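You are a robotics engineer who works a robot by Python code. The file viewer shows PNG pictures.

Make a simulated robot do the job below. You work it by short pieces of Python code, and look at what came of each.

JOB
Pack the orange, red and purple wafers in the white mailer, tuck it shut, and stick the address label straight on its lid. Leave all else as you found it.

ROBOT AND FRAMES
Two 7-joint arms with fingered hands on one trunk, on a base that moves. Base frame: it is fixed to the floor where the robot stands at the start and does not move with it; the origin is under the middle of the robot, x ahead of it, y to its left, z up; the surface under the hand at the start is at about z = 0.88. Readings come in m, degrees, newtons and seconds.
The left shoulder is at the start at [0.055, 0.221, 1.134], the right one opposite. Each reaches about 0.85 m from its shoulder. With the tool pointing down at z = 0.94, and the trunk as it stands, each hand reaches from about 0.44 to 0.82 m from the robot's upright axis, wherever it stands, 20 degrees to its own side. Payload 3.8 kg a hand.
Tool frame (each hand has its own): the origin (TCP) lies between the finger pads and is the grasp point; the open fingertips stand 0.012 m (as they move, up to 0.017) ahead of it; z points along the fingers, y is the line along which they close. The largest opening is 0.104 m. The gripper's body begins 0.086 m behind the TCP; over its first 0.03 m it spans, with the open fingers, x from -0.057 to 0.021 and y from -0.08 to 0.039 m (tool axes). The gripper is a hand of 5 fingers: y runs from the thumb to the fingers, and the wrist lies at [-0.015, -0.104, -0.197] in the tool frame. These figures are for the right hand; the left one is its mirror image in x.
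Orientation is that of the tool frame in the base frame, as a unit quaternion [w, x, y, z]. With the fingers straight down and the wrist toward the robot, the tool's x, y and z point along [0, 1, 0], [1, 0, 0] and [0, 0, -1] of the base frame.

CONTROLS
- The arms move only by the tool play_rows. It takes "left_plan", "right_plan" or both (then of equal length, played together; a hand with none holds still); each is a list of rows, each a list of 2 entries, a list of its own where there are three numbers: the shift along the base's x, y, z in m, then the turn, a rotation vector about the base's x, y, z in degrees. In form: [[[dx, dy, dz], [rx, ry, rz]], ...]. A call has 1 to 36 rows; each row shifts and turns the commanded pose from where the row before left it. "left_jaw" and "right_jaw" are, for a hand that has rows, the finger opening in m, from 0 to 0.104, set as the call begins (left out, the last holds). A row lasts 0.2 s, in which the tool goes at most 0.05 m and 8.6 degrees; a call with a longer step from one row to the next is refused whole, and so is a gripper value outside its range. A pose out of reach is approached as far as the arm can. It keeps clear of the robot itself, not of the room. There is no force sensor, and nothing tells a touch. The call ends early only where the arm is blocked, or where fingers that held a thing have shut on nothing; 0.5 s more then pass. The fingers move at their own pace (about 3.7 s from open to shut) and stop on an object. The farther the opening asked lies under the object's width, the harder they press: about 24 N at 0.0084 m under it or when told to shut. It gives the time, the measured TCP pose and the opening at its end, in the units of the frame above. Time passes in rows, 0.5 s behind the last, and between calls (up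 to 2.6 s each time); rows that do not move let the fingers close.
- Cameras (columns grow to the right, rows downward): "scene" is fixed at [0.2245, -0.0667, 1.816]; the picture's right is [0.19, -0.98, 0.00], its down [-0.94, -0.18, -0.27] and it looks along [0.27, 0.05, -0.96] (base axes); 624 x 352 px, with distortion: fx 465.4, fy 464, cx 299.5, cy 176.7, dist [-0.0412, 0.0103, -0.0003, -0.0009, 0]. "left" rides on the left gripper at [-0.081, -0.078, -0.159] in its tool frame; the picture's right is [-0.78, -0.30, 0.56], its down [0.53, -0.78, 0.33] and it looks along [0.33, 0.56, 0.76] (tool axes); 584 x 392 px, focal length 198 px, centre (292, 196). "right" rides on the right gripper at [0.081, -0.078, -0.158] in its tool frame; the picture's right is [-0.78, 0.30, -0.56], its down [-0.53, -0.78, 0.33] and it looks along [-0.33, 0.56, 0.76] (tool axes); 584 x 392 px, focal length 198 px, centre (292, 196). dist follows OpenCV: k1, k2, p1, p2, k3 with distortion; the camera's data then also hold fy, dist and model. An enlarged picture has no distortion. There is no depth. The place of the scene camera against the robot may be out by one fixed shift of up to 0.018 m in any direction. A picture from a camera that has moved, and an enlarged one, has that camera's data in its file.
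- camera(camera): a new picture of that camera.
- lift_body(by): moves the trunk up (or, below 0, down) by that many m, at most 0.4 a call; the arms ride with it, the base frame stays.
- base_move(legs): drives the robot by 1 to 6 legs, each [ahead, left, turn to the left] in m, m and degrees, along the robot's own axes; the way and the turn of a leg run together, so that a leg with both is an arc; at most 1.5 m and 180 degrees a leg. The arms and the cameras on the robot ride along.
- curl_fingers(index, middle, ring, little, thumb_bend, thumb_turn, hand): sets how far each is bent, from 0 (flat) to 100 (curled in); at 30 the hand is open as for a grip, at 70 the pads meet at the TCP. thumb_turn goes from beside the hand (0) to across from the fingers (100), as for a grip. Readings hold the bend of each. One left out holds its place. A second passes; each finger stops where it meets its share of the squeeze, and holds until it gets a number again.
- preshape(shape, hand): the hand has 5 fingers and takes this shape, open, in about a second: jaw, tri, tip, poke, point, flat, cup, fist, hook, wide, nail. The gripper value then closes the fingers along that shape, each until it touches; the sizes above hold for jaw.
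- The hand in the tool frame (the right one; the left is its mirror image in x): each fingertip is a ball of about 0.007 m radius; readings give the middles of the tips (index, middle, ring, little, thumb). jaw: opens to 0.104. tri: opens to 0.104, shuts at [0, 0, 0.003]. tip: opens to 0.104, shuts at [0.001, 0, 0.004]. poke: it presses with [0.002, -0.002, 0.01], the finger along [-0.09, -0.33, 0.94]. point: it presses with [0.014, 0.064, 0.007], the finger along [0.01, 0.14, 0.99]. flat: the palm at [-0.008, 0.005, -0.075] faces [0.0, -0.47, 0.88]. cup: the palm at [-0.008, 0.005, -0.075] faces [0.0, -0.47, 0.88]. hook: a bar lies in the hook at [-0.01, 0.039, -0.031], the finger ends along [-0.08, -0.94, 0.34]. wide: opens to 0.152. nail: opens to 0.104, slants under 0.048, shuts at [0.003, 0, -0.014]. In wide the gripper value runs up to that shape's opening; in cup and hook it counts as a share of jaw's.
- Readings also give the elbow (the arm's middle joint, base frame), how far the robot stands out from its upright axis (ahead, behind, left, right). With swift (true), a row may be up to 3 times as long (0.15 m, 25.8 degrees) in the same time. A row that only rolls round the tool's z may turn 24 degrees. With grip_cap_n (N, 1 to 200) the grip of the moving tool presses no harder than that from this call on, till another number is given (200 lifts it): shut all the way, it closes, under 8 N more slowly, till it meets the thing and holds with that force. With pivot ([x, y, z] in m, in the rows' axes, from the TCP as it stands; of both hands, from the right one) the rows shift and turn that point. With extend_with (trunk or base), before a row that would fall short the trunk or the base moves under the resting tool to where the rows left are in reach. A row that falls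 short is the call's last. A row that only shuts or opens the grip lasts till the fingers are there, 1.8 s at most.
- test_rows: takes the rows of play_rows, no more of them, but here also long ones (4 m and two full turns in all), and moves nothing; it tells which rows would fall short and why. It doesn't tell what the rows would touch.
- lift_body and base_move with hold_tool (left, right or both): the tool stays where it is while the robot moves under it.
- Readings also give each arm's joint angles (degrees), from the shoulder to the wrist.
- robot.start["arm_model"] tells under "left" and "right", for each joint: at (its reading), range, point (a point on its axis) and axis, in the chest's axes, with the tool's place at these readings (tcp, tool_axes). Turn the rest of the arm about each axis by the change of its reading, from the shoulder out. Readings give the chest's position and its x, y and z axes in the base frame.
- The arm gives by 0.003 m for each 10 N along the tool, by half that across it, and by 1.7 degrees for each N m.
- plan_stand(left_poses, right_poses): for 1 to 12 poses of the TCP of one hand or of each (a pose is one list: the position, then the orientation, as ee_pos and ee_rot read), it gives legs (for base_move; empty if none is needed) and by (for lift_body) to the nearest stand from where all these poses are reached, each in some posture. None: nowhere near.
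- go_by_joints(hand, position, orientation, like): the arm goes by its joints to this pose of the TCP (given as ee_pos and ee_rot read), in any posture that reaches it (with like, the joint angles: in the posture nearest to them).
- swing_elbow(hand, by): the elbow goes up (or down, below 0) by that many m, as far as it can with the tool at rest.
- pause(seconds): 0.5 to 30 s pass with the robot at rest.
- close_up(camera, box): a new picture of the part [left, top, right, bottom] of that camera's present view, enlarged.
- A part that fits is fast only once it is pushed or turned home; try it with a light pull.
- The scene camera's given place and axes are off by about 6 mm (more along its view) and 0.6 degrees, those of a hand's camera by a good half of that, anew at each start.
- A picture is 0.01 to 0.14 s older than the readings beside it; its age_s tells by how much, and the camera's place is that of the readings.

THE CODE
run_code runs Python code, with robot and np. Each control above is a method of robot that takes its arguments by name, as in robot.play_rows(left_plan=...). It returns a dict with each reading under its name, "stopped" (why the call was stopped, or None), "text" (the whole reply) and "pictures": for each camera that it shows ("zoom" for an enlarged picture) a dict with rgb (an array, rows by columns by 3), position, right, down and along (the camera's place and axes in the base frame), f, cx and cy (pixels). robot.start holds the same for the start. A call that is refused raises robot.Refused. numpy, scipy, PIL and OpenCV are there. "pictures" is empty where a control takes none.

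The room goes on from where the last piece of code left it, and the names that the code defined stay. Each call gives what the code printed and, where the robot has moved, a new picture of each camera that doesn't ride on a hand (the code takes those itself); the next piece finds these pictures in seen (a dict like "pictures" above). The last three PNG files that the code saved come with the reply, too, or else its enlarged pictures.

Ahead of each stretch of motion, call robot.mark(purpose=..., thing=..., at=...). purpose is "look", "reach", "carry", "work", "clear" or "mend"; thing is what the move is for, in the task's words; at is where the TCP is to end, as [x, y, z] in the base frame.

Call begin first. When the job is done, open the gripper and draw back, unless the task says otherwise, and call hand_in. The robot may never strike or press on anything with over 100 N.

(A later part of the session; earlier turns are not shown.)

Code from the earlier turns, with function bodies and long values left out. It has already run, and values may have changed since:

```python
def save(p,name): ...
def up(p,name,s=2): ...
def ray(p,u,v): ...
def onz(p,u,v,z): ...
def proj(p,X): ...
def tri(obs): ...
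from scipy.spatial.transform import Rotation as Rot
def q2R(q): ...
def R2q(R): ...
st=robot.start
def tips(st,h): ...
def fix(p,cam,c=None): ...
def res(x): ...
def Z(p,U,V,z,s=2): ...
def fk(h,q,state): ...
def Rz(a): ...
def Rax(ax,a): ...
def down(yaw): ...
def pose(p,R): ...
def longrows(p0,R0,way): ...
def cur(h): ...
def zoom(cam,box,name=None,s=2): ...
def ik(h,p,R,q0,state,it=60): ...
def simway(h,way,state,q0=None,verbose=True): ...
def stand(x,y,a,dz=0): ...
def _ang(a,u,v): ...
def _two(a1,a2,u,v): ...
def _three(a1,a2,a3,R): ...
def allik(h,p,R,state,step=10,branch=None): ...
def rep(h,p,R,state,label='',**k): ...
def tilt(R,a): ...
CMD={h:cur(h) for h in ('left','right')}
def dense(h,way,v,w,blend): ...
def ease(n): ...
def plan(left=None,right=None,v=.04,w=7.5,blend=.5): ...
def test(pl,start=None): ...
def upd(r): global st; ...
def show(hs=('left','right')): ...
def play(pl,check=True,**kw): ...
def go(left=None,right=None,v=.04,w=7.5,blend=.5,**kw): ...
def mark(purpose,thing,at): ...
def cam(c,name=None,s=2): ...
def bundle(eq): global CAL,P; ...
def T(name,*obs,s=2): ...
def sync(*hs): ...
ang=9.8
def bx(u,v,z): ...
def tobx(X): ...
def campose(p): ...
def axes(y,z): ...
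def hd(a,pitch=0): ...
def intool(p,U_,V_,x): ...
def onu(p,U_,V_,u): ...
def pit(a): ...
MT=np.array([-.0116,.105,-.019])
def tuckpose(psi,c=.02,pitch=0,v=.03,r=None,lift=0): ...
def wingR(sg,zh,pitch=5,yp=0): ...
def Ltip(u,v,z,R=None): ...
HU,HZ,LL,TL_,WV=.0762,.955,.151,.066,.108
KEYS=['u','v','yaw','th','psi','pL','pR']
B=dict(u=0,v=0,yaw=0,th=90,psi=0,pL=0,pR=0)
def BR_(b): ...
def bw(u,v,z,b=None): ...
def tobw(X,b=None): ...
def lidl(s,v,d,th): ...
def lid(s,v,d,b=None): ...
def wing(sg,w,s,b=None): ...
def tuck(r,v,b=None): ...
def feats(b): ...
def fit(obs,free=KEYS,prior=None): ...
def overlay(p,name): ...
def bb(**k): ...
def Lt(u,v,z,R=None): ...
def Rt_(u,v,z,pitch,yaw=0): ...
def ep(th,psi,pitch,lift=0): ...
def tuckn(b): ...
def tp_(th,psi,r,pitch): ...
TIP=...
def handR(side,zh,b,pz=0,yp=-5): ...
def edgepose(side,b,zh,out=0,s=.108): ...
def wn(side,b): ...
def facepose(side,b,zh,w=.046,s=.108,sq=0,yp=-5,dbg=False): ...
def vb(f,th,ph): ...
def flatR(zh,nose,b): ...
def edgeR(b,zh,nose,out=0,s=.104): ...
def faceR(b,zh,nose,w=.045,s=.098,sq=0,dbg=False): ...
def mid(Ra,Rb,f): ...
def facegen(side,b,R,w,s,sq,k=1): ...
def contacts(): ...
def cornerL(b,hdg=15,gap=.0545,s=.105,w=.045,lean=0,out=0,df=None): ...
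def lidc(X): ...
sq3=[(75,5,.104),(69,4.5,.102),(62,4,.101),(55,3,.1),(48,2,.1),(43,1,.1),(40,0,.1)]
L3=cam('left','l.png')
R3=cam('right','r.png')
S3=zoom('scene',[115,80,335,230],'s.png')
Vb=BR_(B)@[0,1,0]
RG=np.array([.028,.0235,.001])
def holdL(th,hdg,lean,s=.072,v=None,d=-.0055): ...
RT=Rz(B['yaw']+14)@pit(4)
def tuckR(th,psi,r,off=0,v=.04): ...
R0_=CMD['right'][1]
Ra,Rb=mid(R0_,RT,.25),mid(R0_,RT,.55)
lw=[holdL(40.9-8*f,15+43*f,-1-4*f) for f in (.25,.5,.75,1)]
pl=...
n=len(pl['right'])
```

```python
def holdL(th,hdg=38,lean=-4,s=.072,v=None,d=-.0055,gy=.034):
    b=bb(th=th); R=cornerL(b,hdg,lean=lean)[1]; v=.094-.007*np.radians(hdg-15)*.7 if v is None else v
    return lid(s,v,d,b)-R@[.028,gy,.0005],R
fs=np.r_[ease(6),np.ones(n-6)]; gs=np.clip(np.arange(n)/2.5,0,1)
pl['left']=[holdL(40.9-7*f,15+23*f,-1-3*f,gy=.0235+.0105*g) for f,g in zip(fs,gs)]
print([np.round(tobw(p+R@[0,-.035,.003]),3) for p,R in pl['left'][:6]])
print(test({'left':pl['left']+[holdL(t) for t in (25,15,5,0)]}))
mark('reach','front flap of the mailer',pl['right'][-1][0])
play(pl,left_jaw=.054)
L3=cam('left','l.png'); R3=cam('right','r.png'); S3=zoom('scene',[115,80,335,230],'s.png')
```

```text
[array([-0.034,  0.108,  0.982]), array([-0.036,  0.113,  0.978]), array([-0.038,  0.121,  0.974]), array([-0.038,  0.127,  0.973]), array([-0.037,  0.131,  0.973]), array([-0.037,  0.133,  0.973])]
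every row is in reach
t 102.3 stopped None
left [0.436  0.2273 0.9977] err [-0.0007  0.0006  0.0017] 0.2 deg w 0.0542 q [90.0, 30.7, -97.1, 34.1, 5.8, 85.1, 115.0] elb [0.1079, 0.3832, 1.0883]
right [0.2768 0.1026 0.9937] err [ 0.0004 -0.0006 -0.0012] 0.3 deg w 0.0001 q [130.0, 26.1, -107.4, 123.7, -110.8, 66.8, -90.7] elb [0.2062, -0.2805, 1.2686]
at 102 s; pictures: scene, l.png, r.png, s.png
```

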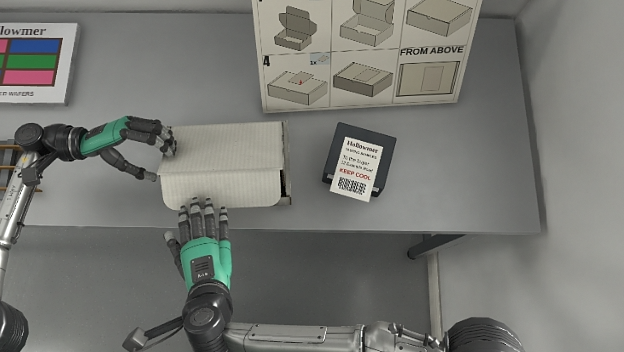

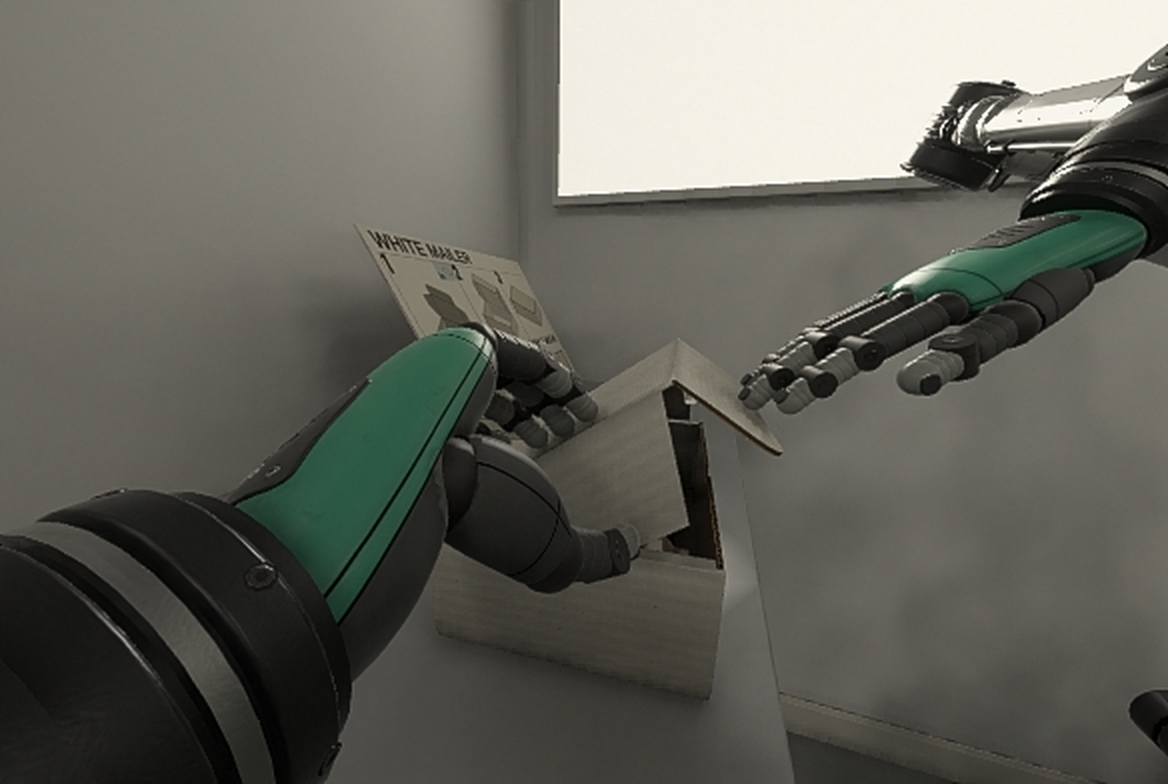

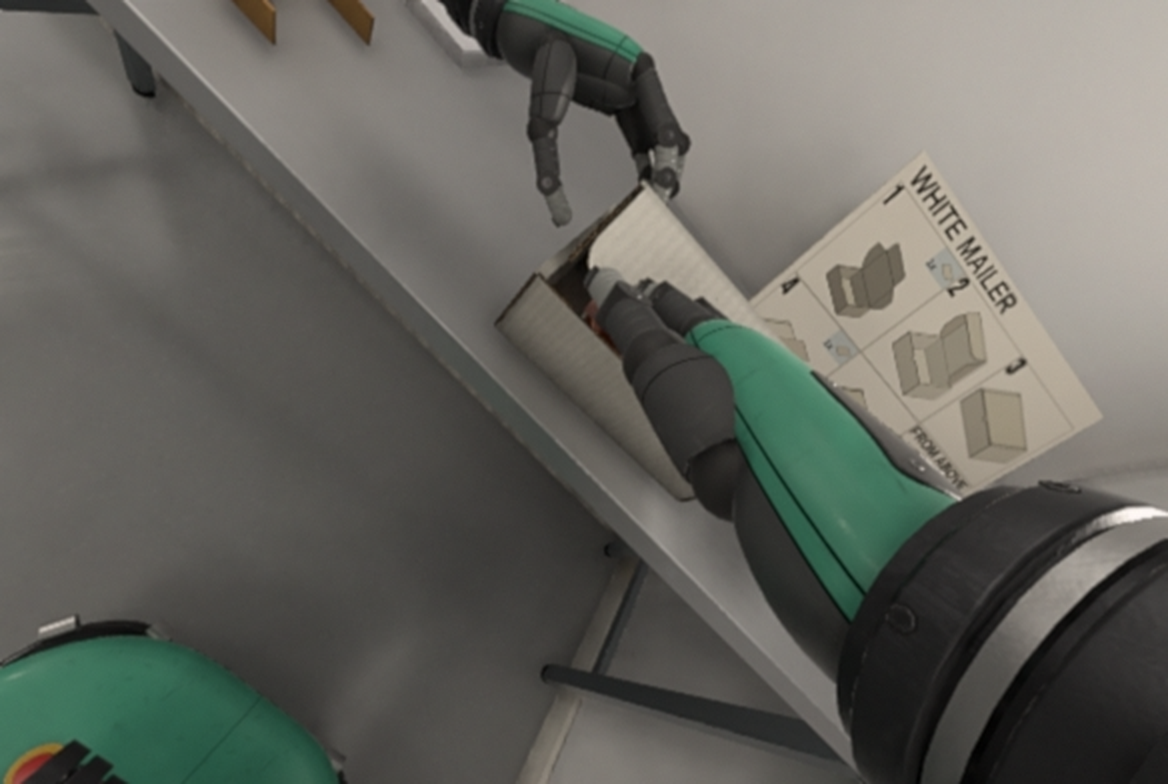

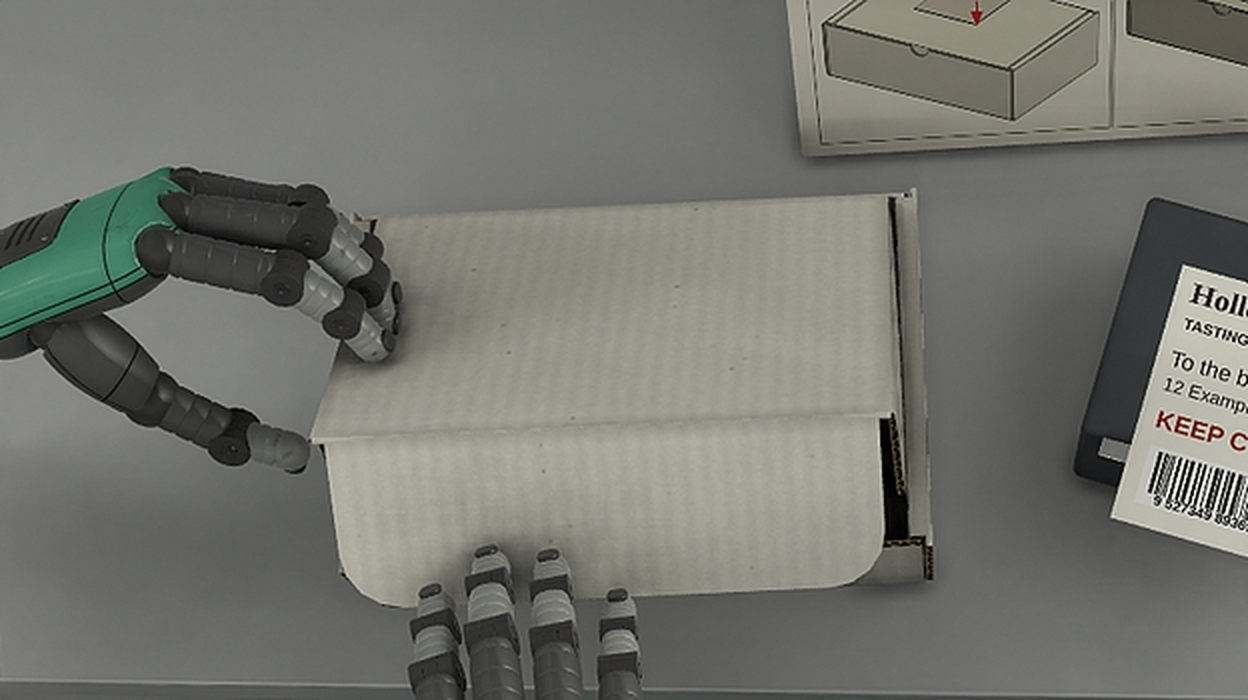

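```python
B.update(th=34,pL=88,pR=88)
fit([(S3,'FR',932,545),(S3,'FRb',932,580),(S3,'BR',916,189),(S3,'lidR',893,413),(S3,'lidL',309,442),(S3,'tL-tR',740,592),
     (L3,'lidL',671,381),(L3,'wL',689,526),(L3,'FL',726,571),(L3,'FLb',710,699),(L3,'BLb',436,632),(R3,'FL',534,273),(R3,'FLb',494,324),(R3,'lidL',643,183)],free=KEYS[:6])
def tuckc(X):
    o=tuck(0,0); return np.array([(X-o)@(tuck(1,0)-o),(X-o)@tuckn(B)])
print([lidc(t) for t in tips(st,'left')],[tuckc(t) for t in tips(st,'right')[:3]],tobw(tips(st,'left')[4]))
Vb=BR_(B)@[0,1,0]; Ub=BR_(B)@[1,0,0]
th0=B['th']
way=[tuckR(th0,B['psi']+1,.047)]+[tuckR(th0-1.5*f,B['psi']+(121-B['psi'])*f,.047-.004*f) for f in (.17,.36,.55,.72,.87,.96,1)]
mark('work','front flap of the mailer',way[-1][0])
play({'right':way})
L3=zoom('left',[200,140,440,360],'l.png'); R3=cam('right','r.png'); S3=zoom('scene',[115,80,335,230],'s.png')
```

```text
{'u': -0.0151, 'v': 0.004, 'yaw': 3.9, 'th': 35.1, 'psi': 64.0, 'pL': 88.1, 'pR': 88} res mm [0.9 0.4 1.5 1.2 1.2 0.  1.7 0.6 2.9 0.9 1.5 1.1 0.9 0.1]
[array([ 0.1014,  0.091 , -0.0082]), array([ 0.0845,  0.0918, -0.0071]), array([ 0.0679,  0.0931, -0.0099]), array([ 0.0523,  0.1014, -0.0179]), array([0.0973, 0.1357, 0.0452])] [array([0.0605, 0.0132]), array([0.0492, 0.0035]), array([0.0504, 0.0073])] [-0.0293  0.1357  0.974 ]
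t 104.3 stopped None
right [0.3081 0.1066 0.9707] err [-0.0016 -0.0007  0.001 ] 0.4 deg w 0.0001 q [126.3, 25.3, -110.2, 118.7, -115.2, 63.5, -92.5] elb [0.2132, -0.2712, 1.2515]
at 104 s; pictures: scene, l.png, r.png, s.png
```

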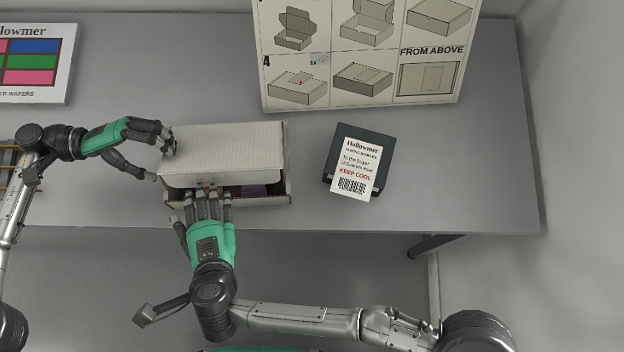

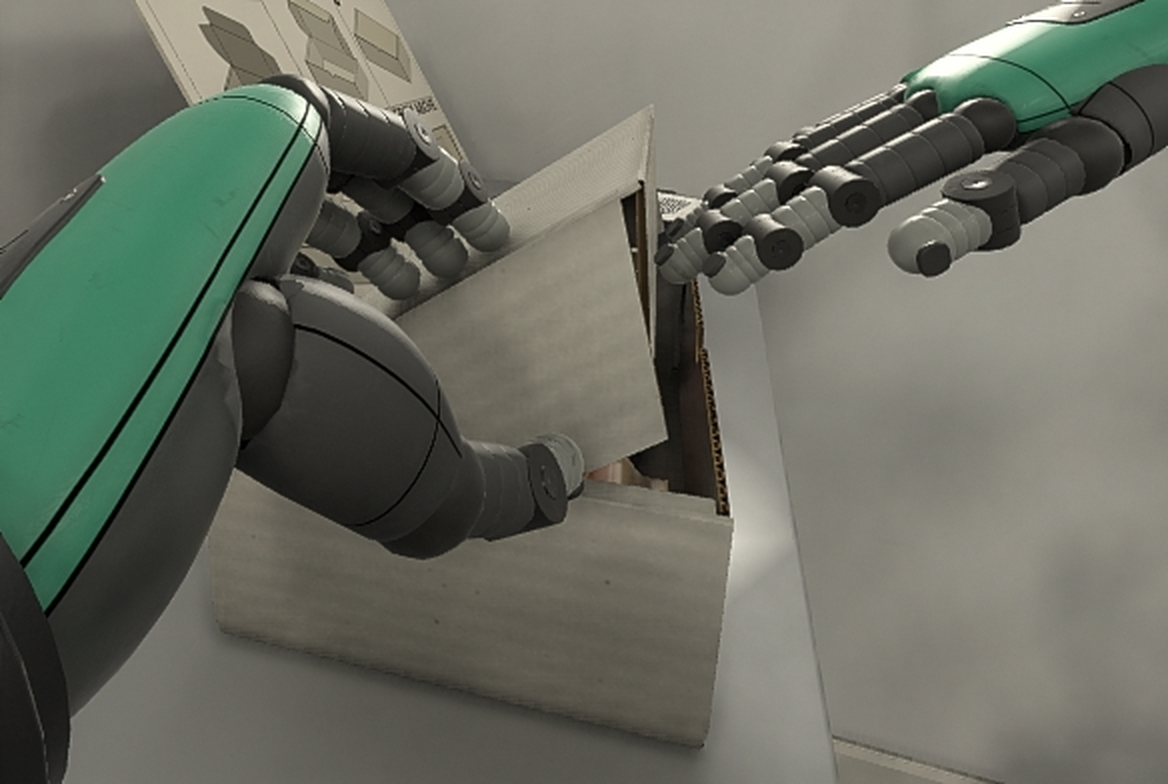

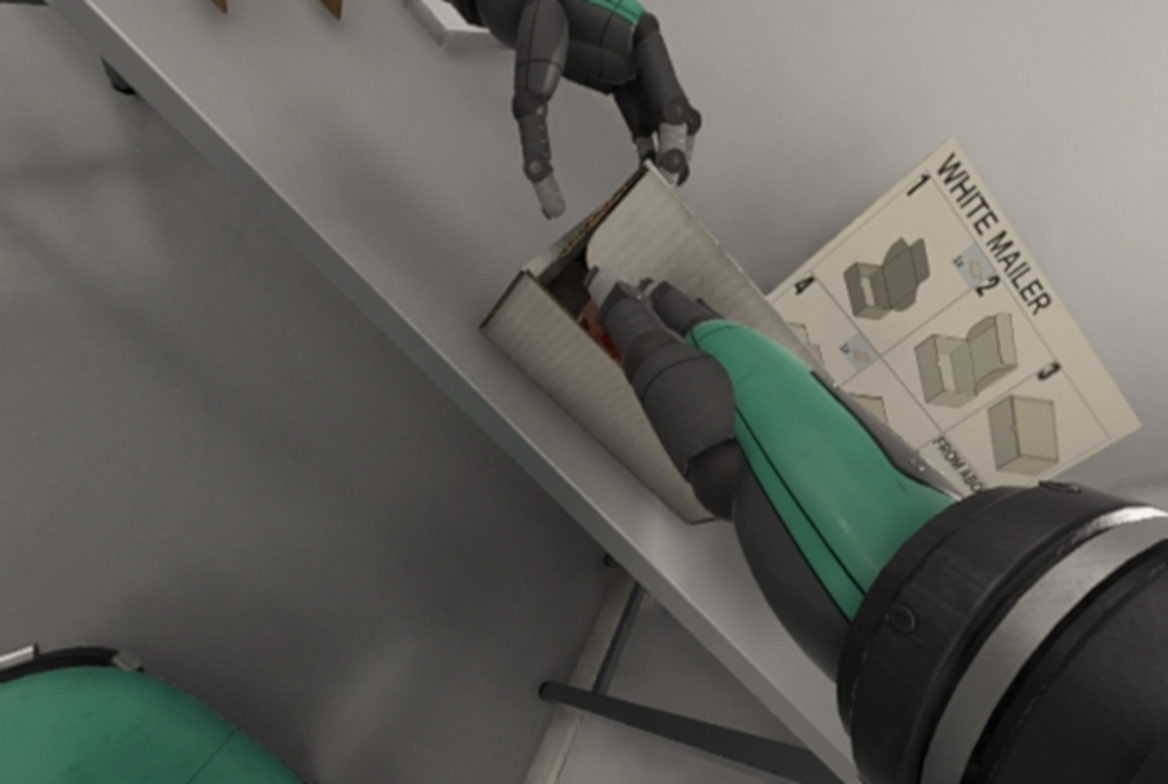

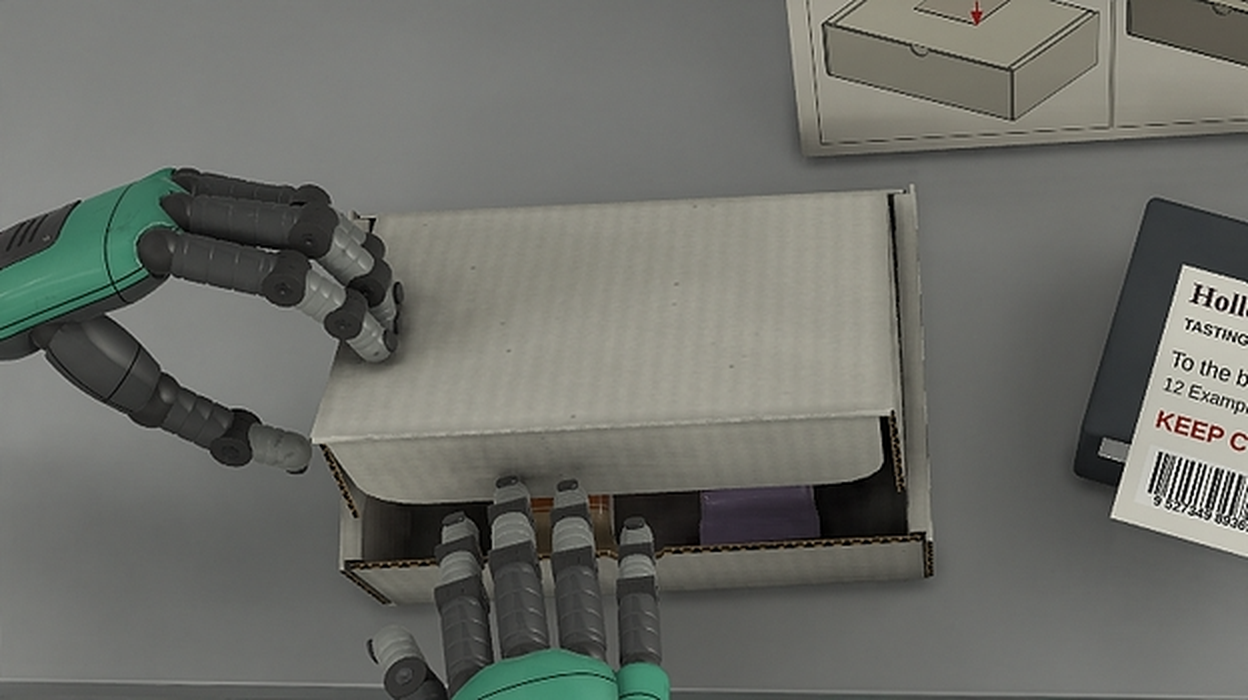

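```python
B.update(psi=118)
fit([(S3,'FR',932,541),(S3,'FRb',932,577),(S3,'FL',339,570),(S3,'BR',914,185),(S3,'lidR',893,411),(S3,'lidL',311,442),(S3,'tL-tR',740,487),
     (L3,'wL',667,438),(L3,'FL',734,520),(L3,'FLb',704,747),(R3,'FL',521,271),(R3,'FLb',478,329),(R3,'lidL',645,161)],free=KEYS[:6])
print([lidc(t) for t in tips(st,'left')[:3]],[tuckc(t) for t in tips(st,'right')[:3]],tobw(tuck(TL_,0)))
Vb=BR_(B)@[0,1,0]; Ub=BR_(B)@[1,0,0]; HP=lid(0,0,0); th0=B['th']
pL0,RL0=CMD['left']
def swingL(th):
    Q=Rax(Vb,th-th0); return HP+Q@(pL0-HP),Q@RL0
r0=tuckc(tips(st,'right')[1])[0]; d0=CMD['right'][0]-tuckR(th0,B['psi'],r0)[0]; print(r0,d0)
ths=[th0+(21.5-th0)*f for f in (.12,.37,.64,.88,1)]
pl={'left':[swingL(t-.7) for t in ths],'right':[(tuckR(t,B['psi']+(115-B['psi'])*(th0-t)/(th0-21.5),r0)[0]+d0,RT) for t in ths]}
zt=[(p+R@MT)[2] for p,R in pl['right']]; print(zt,[tobw(tuck(TL_,0,bb(th=t,psi=116))) for t in ths])
pl['right']=[(p+[0,0,max(0,.966-z)],R) for (p,R),z in zip(pl['right'],zt)]
mark('work','lid of the mailer',pl['left'][-1][0])
play(pl)
L3=zoom('left',[200,140,440,360],'l.png'); R3=cam('right','r.png'); S3=zoom('scene',[115,80,335,230],'s.png')
```

```text
{'u': -0.0137, 'v': 0.004, 'yaw': 4.0, 'th': 34.6, 'psi': 117.5, 'pL': 89.2, 'pR': 88} res mm [0.7 0.5 0.8 1.4 1.  1.2 0.  0.  2.  1.6 0.5 0.9 0.8]
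[array([ 0.1022,  0.0908, -0.0079]), array([ 0.0871,  0.0909, -0.0069]), array([ 0.0687,  0.0929, -0.0092])] [array([0.0421, 0.0236]), array([0.0444, 0.0086]), array([0.041 , 0.0123])] [-0.0563 -0.      0.9754]
0.044392064318264 [ 0.0006  0.0004 -0.0018]
[np.float64(0.9922601497063722), np.float64(0.9843321263991942), np.float64(0.9756006971949256), np.float64(0.967717855490264), np.float64(0.9637412404229457)] [array([-0.0585,  0.    ,  0.9719]), array([-0.0592, -0.    ,  0.9641]), array([-0.0595,  0.    ,  0.9557]), array([-0.0594,  0.    ,  0.9483]), array([-0.0591,  0.    ,  0.9445])]
t 106.0 stopped None
left [0.4292 0.2252 0.9744] err [-0.0005  0.0003  0.0008] 0.2 deg w 0.0544 q [88.1, 34.8, -95.0, 41.3, 3.5, 81.6, 99.8] elb [0.099, 0.3964, 1.0843]
right [0.3021 0.1041 0.9391] err [ 0.0003 -0.0012 -0.0006] 0.4 deg w 0.0001 q [124.6, 24.4, -113.6, 120.3, -119.9, 62.0, -88.3] elb [0.217, -0.269, 1.2416]
at 106 s; pictures: scene, l.png, r.png, s.png
```

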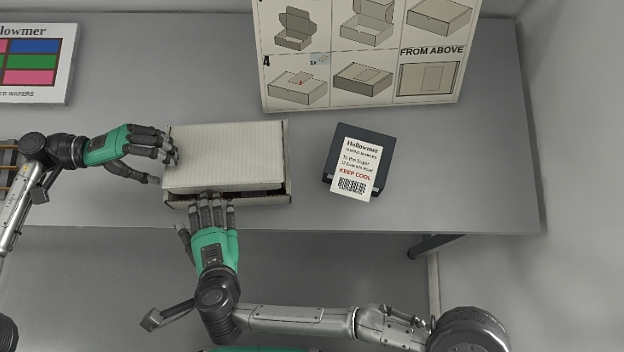

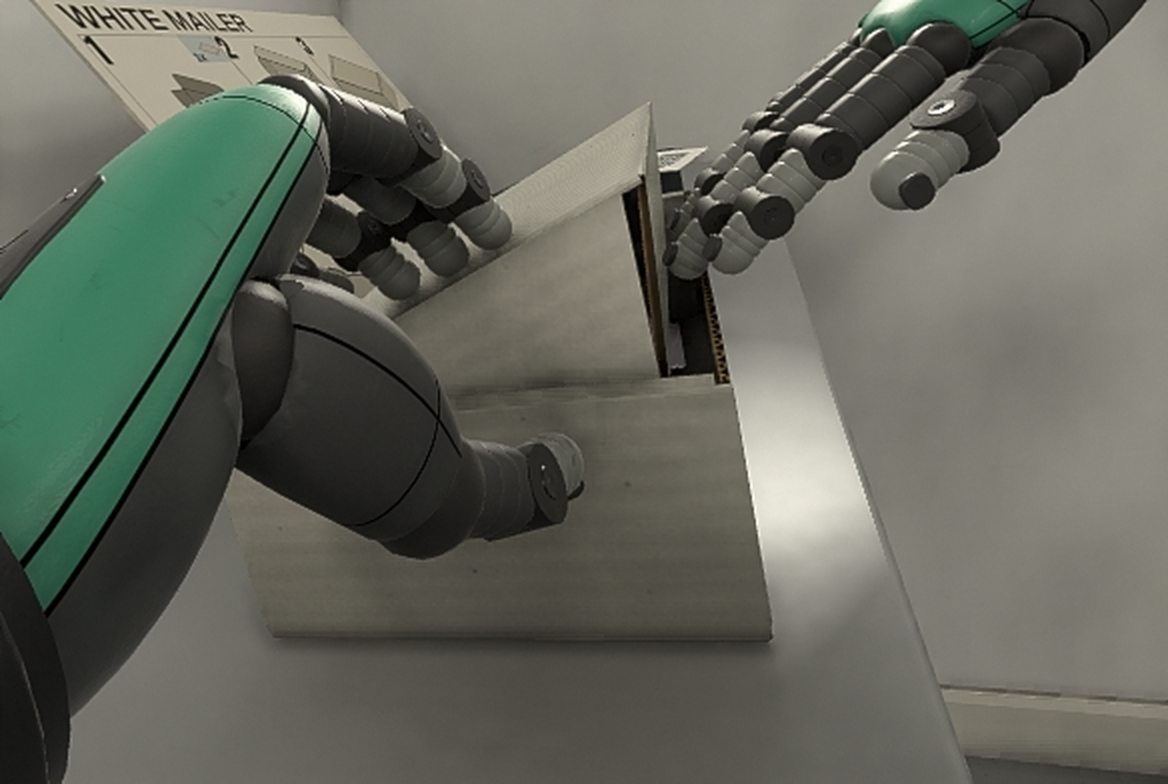

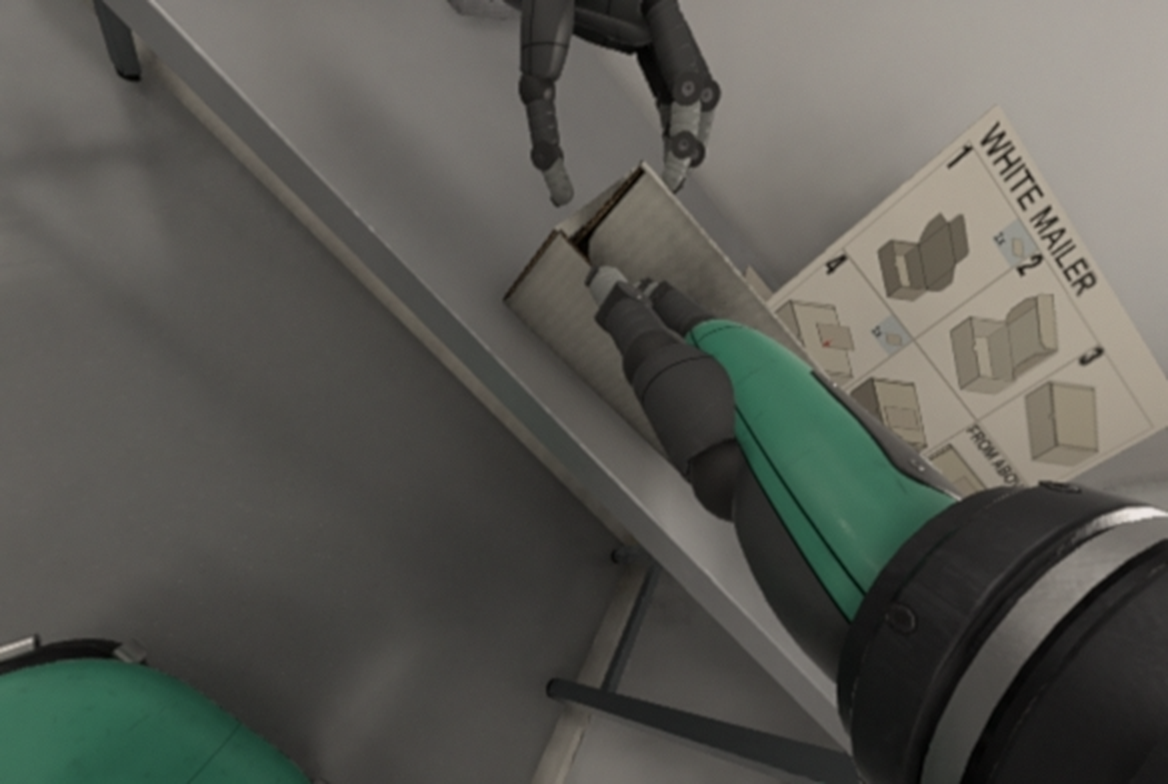

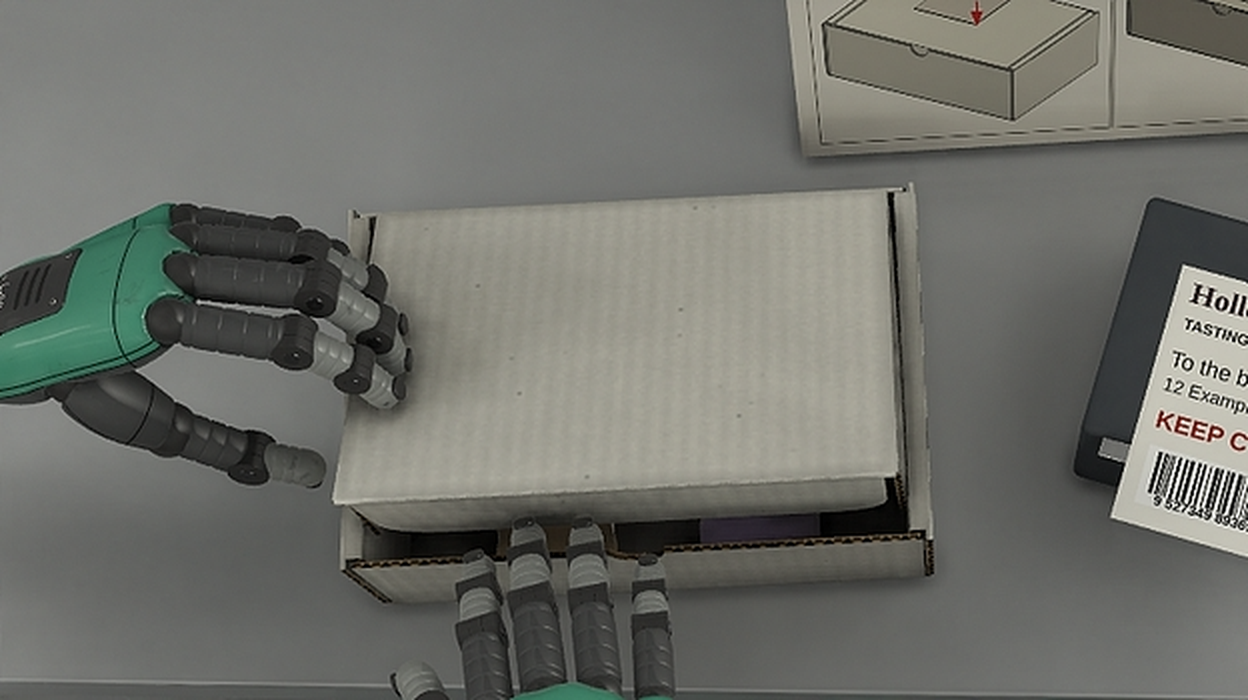

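```python
tR=tobw(CMD['right'][0]+RT@MT); print(tR)
RP=Rz(B['yaw']+14)@pit(-6)
rw=[((-.005,0,.001),0),((-.014,0,.003),.1),((-.024,-.005,.010),.3),((-.024,-.012,.022),.5),((-.014,-.02,.028),.7),((0,-.026,.024),.9),((.010,-.03,.014),1),((.012,-.03,.008),1)]
pl={'left':[swingL(t) for t in (19.5,17,13.5,10,7,4.5,2.5,1.5)],'right':[(bw(*(tR+d))-mid(RT,RP,f)@MT,mid(RT,RP,f)) for d,f in rw]}
play(pl)
L3=zoom('left',[200,140,440,360],'l.png'); R3=cam('right','r.png'); S3=zoom('scene',[115,80,335,230],'s.png')
print([tobw(t) for t in tips(st,'left')],[tobw(t) for t in tips(st,'right')])
```

```text
[-0.0689  0.0402  0.966 ]
t 108.1 stopped None
left [0.4281 0.2237 0.9422] err [-0.0009 -0.001   0.0013] 0.4 deg w 0.0545 q [84.4, 37.7, -91.7, 46.8, 0.4, 78.4, 79.4] elb [0.0842, 0.4072, 1.072]
right [0.3181 0.0763 0.9677] err [-0.001   0.0015  0.0016] 0.2 deg w 0.0001 q [125.6, 29.3, -109.8, 113.6, -100.6, 62.8, -109.3] elb [0.2162, -0.2942, 1.247]
[array([-0.0257,  0.0902,  0.9662]), array([-0.0088,  0.0893,  0.9662]), array([0.008 , 0.0916, 0.9667]), array([0.0239, 0.0998, 0.9741]), array([-0.0233,  0.1341,  0.9127])] [array([-0.0713,  0.0321,  0.9813]), array([-0.0612,  0.0116,  0.9699]), array([-0.0586, -0.0109,  0.9808]), array([-0.0741, -0.0357,  0.996 ]), array([-0.1139,  0.0513,  1.0081])]
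at 108 s; pictures: scene, l.png, r.png, s.png
```

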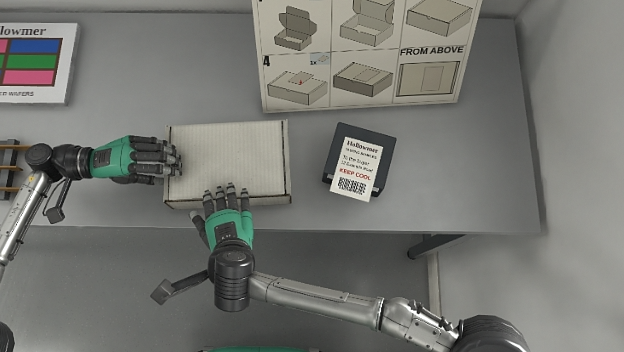

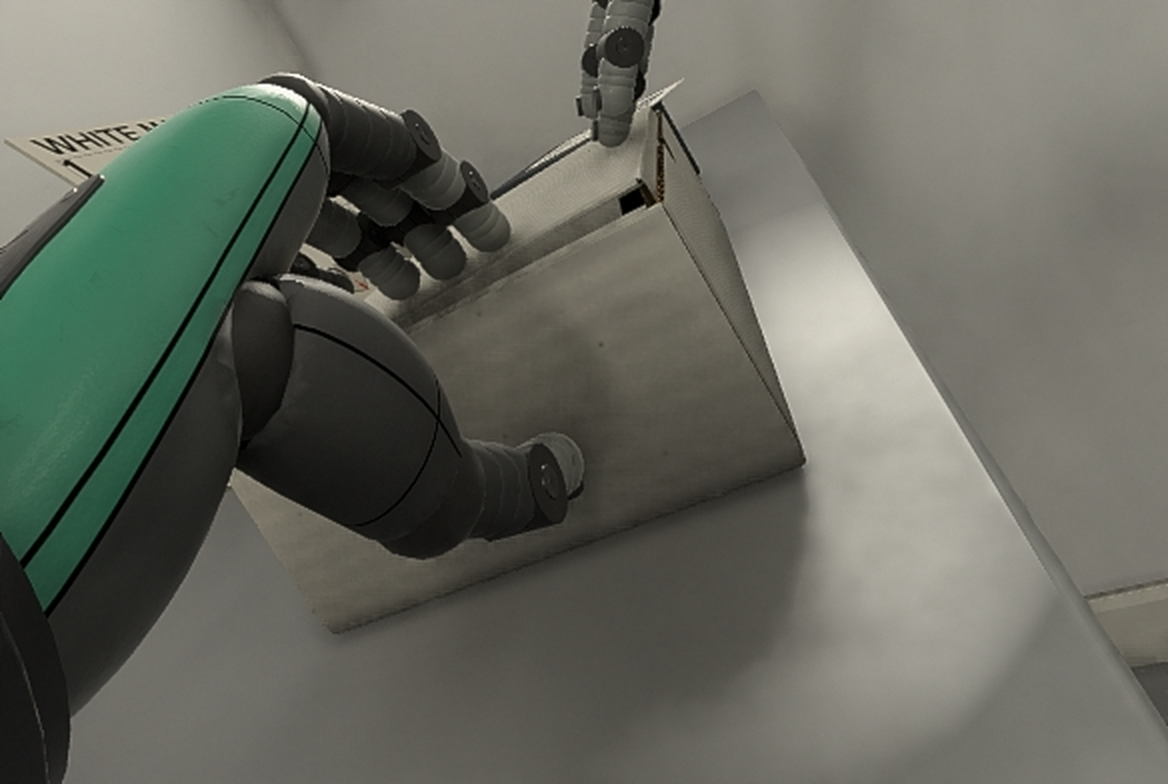

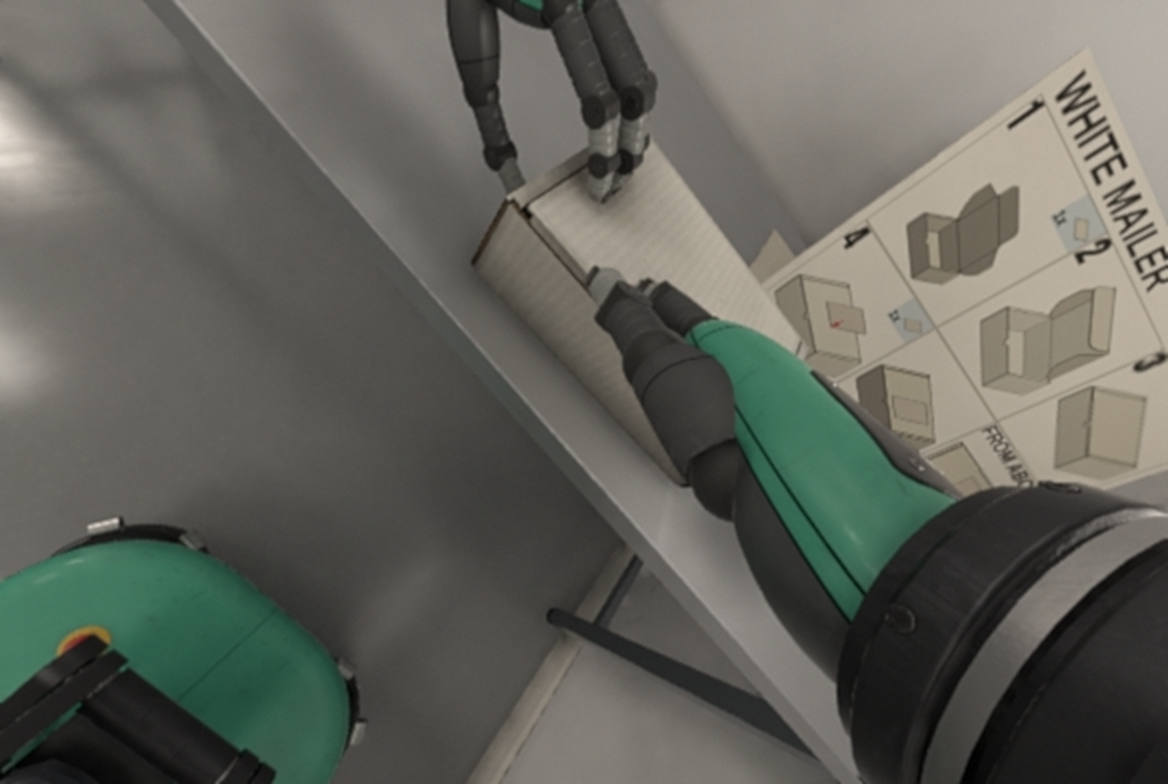

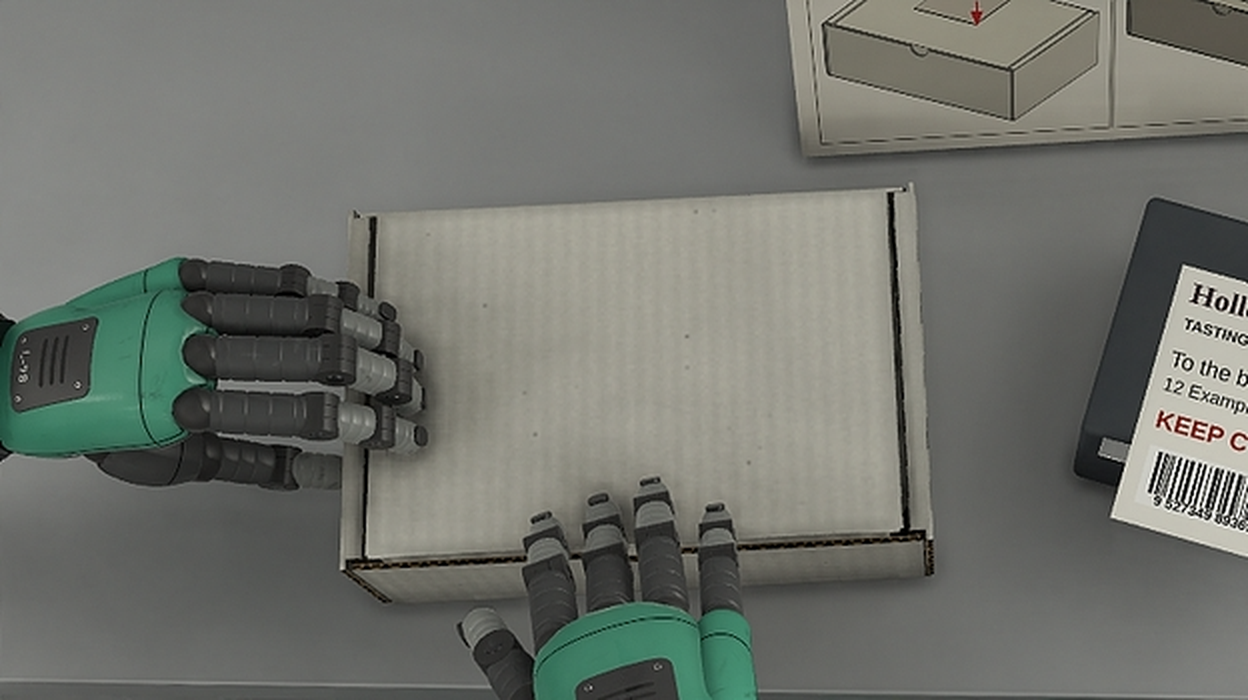

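```python
p0,R0_=CMD['right']; q0,Q0=CMD['left']
mark('work','lid of the mailer',p0+[0,0,-.013])
play({'right':[(p0+[0,0,-d],R0_) for d in (.004,.008,.011,.013,.013)],'left':[(q0+np.array([0,0,d])+Vb*d*.5,Q0) for d in (0,0,.003,.009,.014)]})
L3=zoom('left',[280,140,400,260],'l.png'); S3=zoom('scene',[115,80,335,230],'s.png')
print([tobw(t) for t in tips(st,'right')],st['right_bend'])
t,Rt=cur('right'); print(Rz(-ang)@np.degrees(Rot.from_matrix(Rt@CMD['right'][1].T).as_rotvec()))
```

```text
t 110.3 stopped None
right [0.3182 0.075  0.9543] err [-0.0009  0.0002  0.0012] 0.2 deg w 0.0001 q [124.5, 29.3, -110.7, 114.2, -102.6, 62.1, -107.8] elb [0.2152, -0.2975, 1.2415]
left [0.4274 0.2315 0.9548] err [ 0.0001 -0.     -0.0001] 0.3 deg w 0.0539 q [85.8, 38.9, -91.7, 47.8, -0.2, 78.4, 80.9] elb [0.0807, 0.4121, 1.0764]
[array([-0.0715,  0.0309,  0.968 ]), array([-0.0568,  0.012 ,  0.9629]), array([-0.0588, -0.0121,  0.9676]), array([-0.0744, -0.0369,  0.9828]), array([-0.1142,  0.05  ,  0.9947])] [0.0, 0.0, 0.0, 1.0, 32.0, 0.0]
[-0.1726 -0.0003  0.1238]
at 110 s; pictures: scene, l.png, s.png
```

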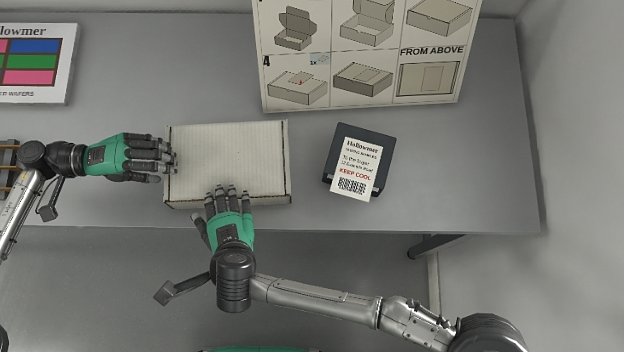

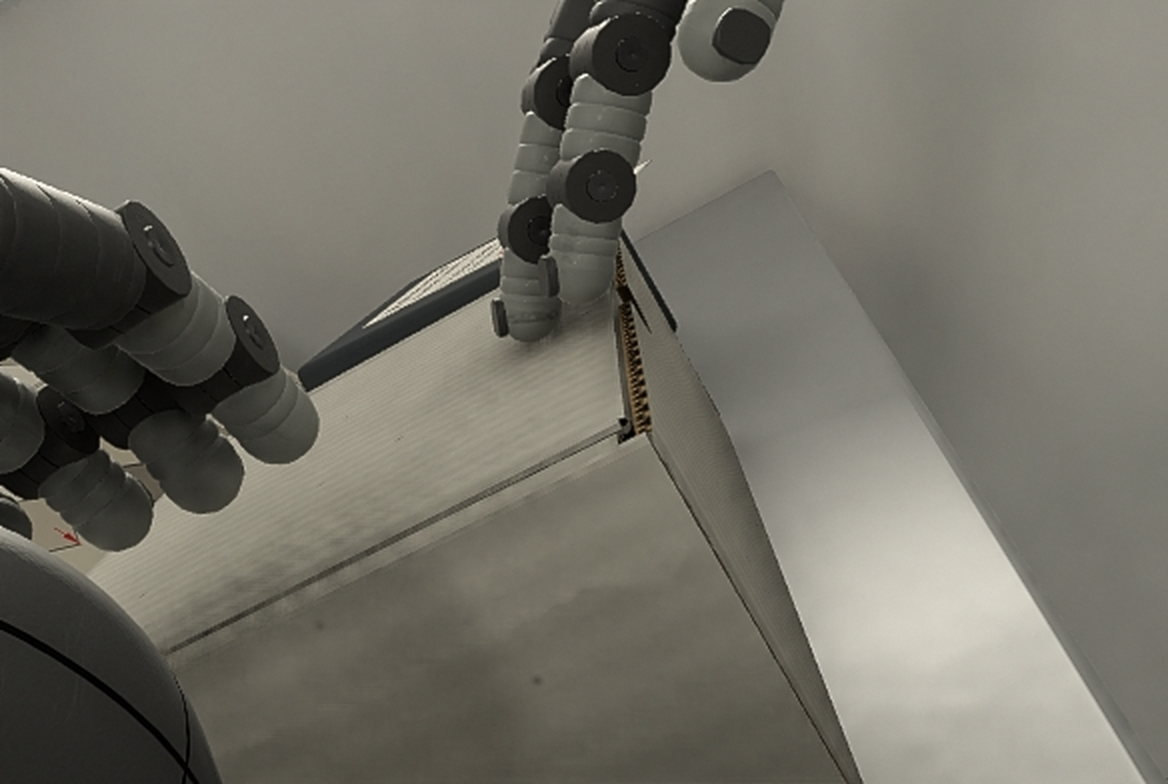

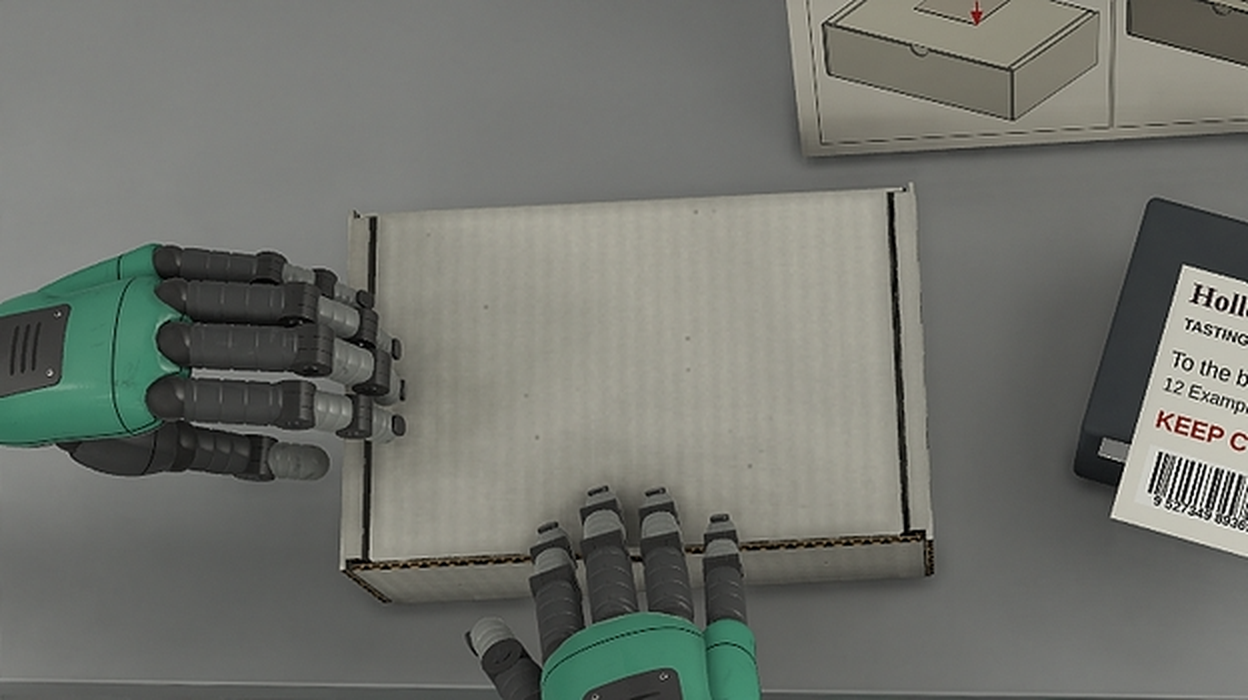

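```python
p0,R0_=CMD['right']
mark('work','lid of the mailer',p0+[0,0,-.0045])
play({'right':[(p0+[0,0,-d],R0_) for d in (.003,.0045)]})
a=zoom('left',[310,170,380,230],'a.png'); print([tobw(t) for t in tips(st,'right')[:3]])
t,Rt=cur('right'); print(Rz(-ang)@np.degrees(Rot.from_matrix(Rt@CMD['right'][1].T).as_rotvec()))
mark('clear','lid of the mailer',p0+[0,0,.025])
go(right=[(p0+[0,0,.025],R0_)],v=.015)
b=zoom('left',[310,170,380,230],'b.png'); R3=cam('right','r.png')
```

```text
t 111.0 stopped None
right [0.3177 0.0749 0.9498] err [-0.0014  0.0001  0.0012] 0.3 deg w 0.0001 q [124.2, 29.2, -111.1, 114.6, -103.8, 61.8, -107.0] elb [0.2136, -0.2957, 1.2413]
[array([-0.0721,  0.0309,  0.9638]), array([-0.0563,  0.0123,  0.9596]), array([-0.0594, -0.0121,  0.9633])]
[-0.161  -0.1617  0.1259]
t 112.7 stopped None
right [0.3182 0.0739 0.9793] err [-0.0009 -0.0009  0.0012] 0.4 deg w 0.0001 q [126.2, 30.0, -108.5, 113.5, -99.1, 64.1, -110.4] elb [0.2056, -0.2993, 1.2507]
at 113 s; pictures: scene, a.png, b.png, r.png
```

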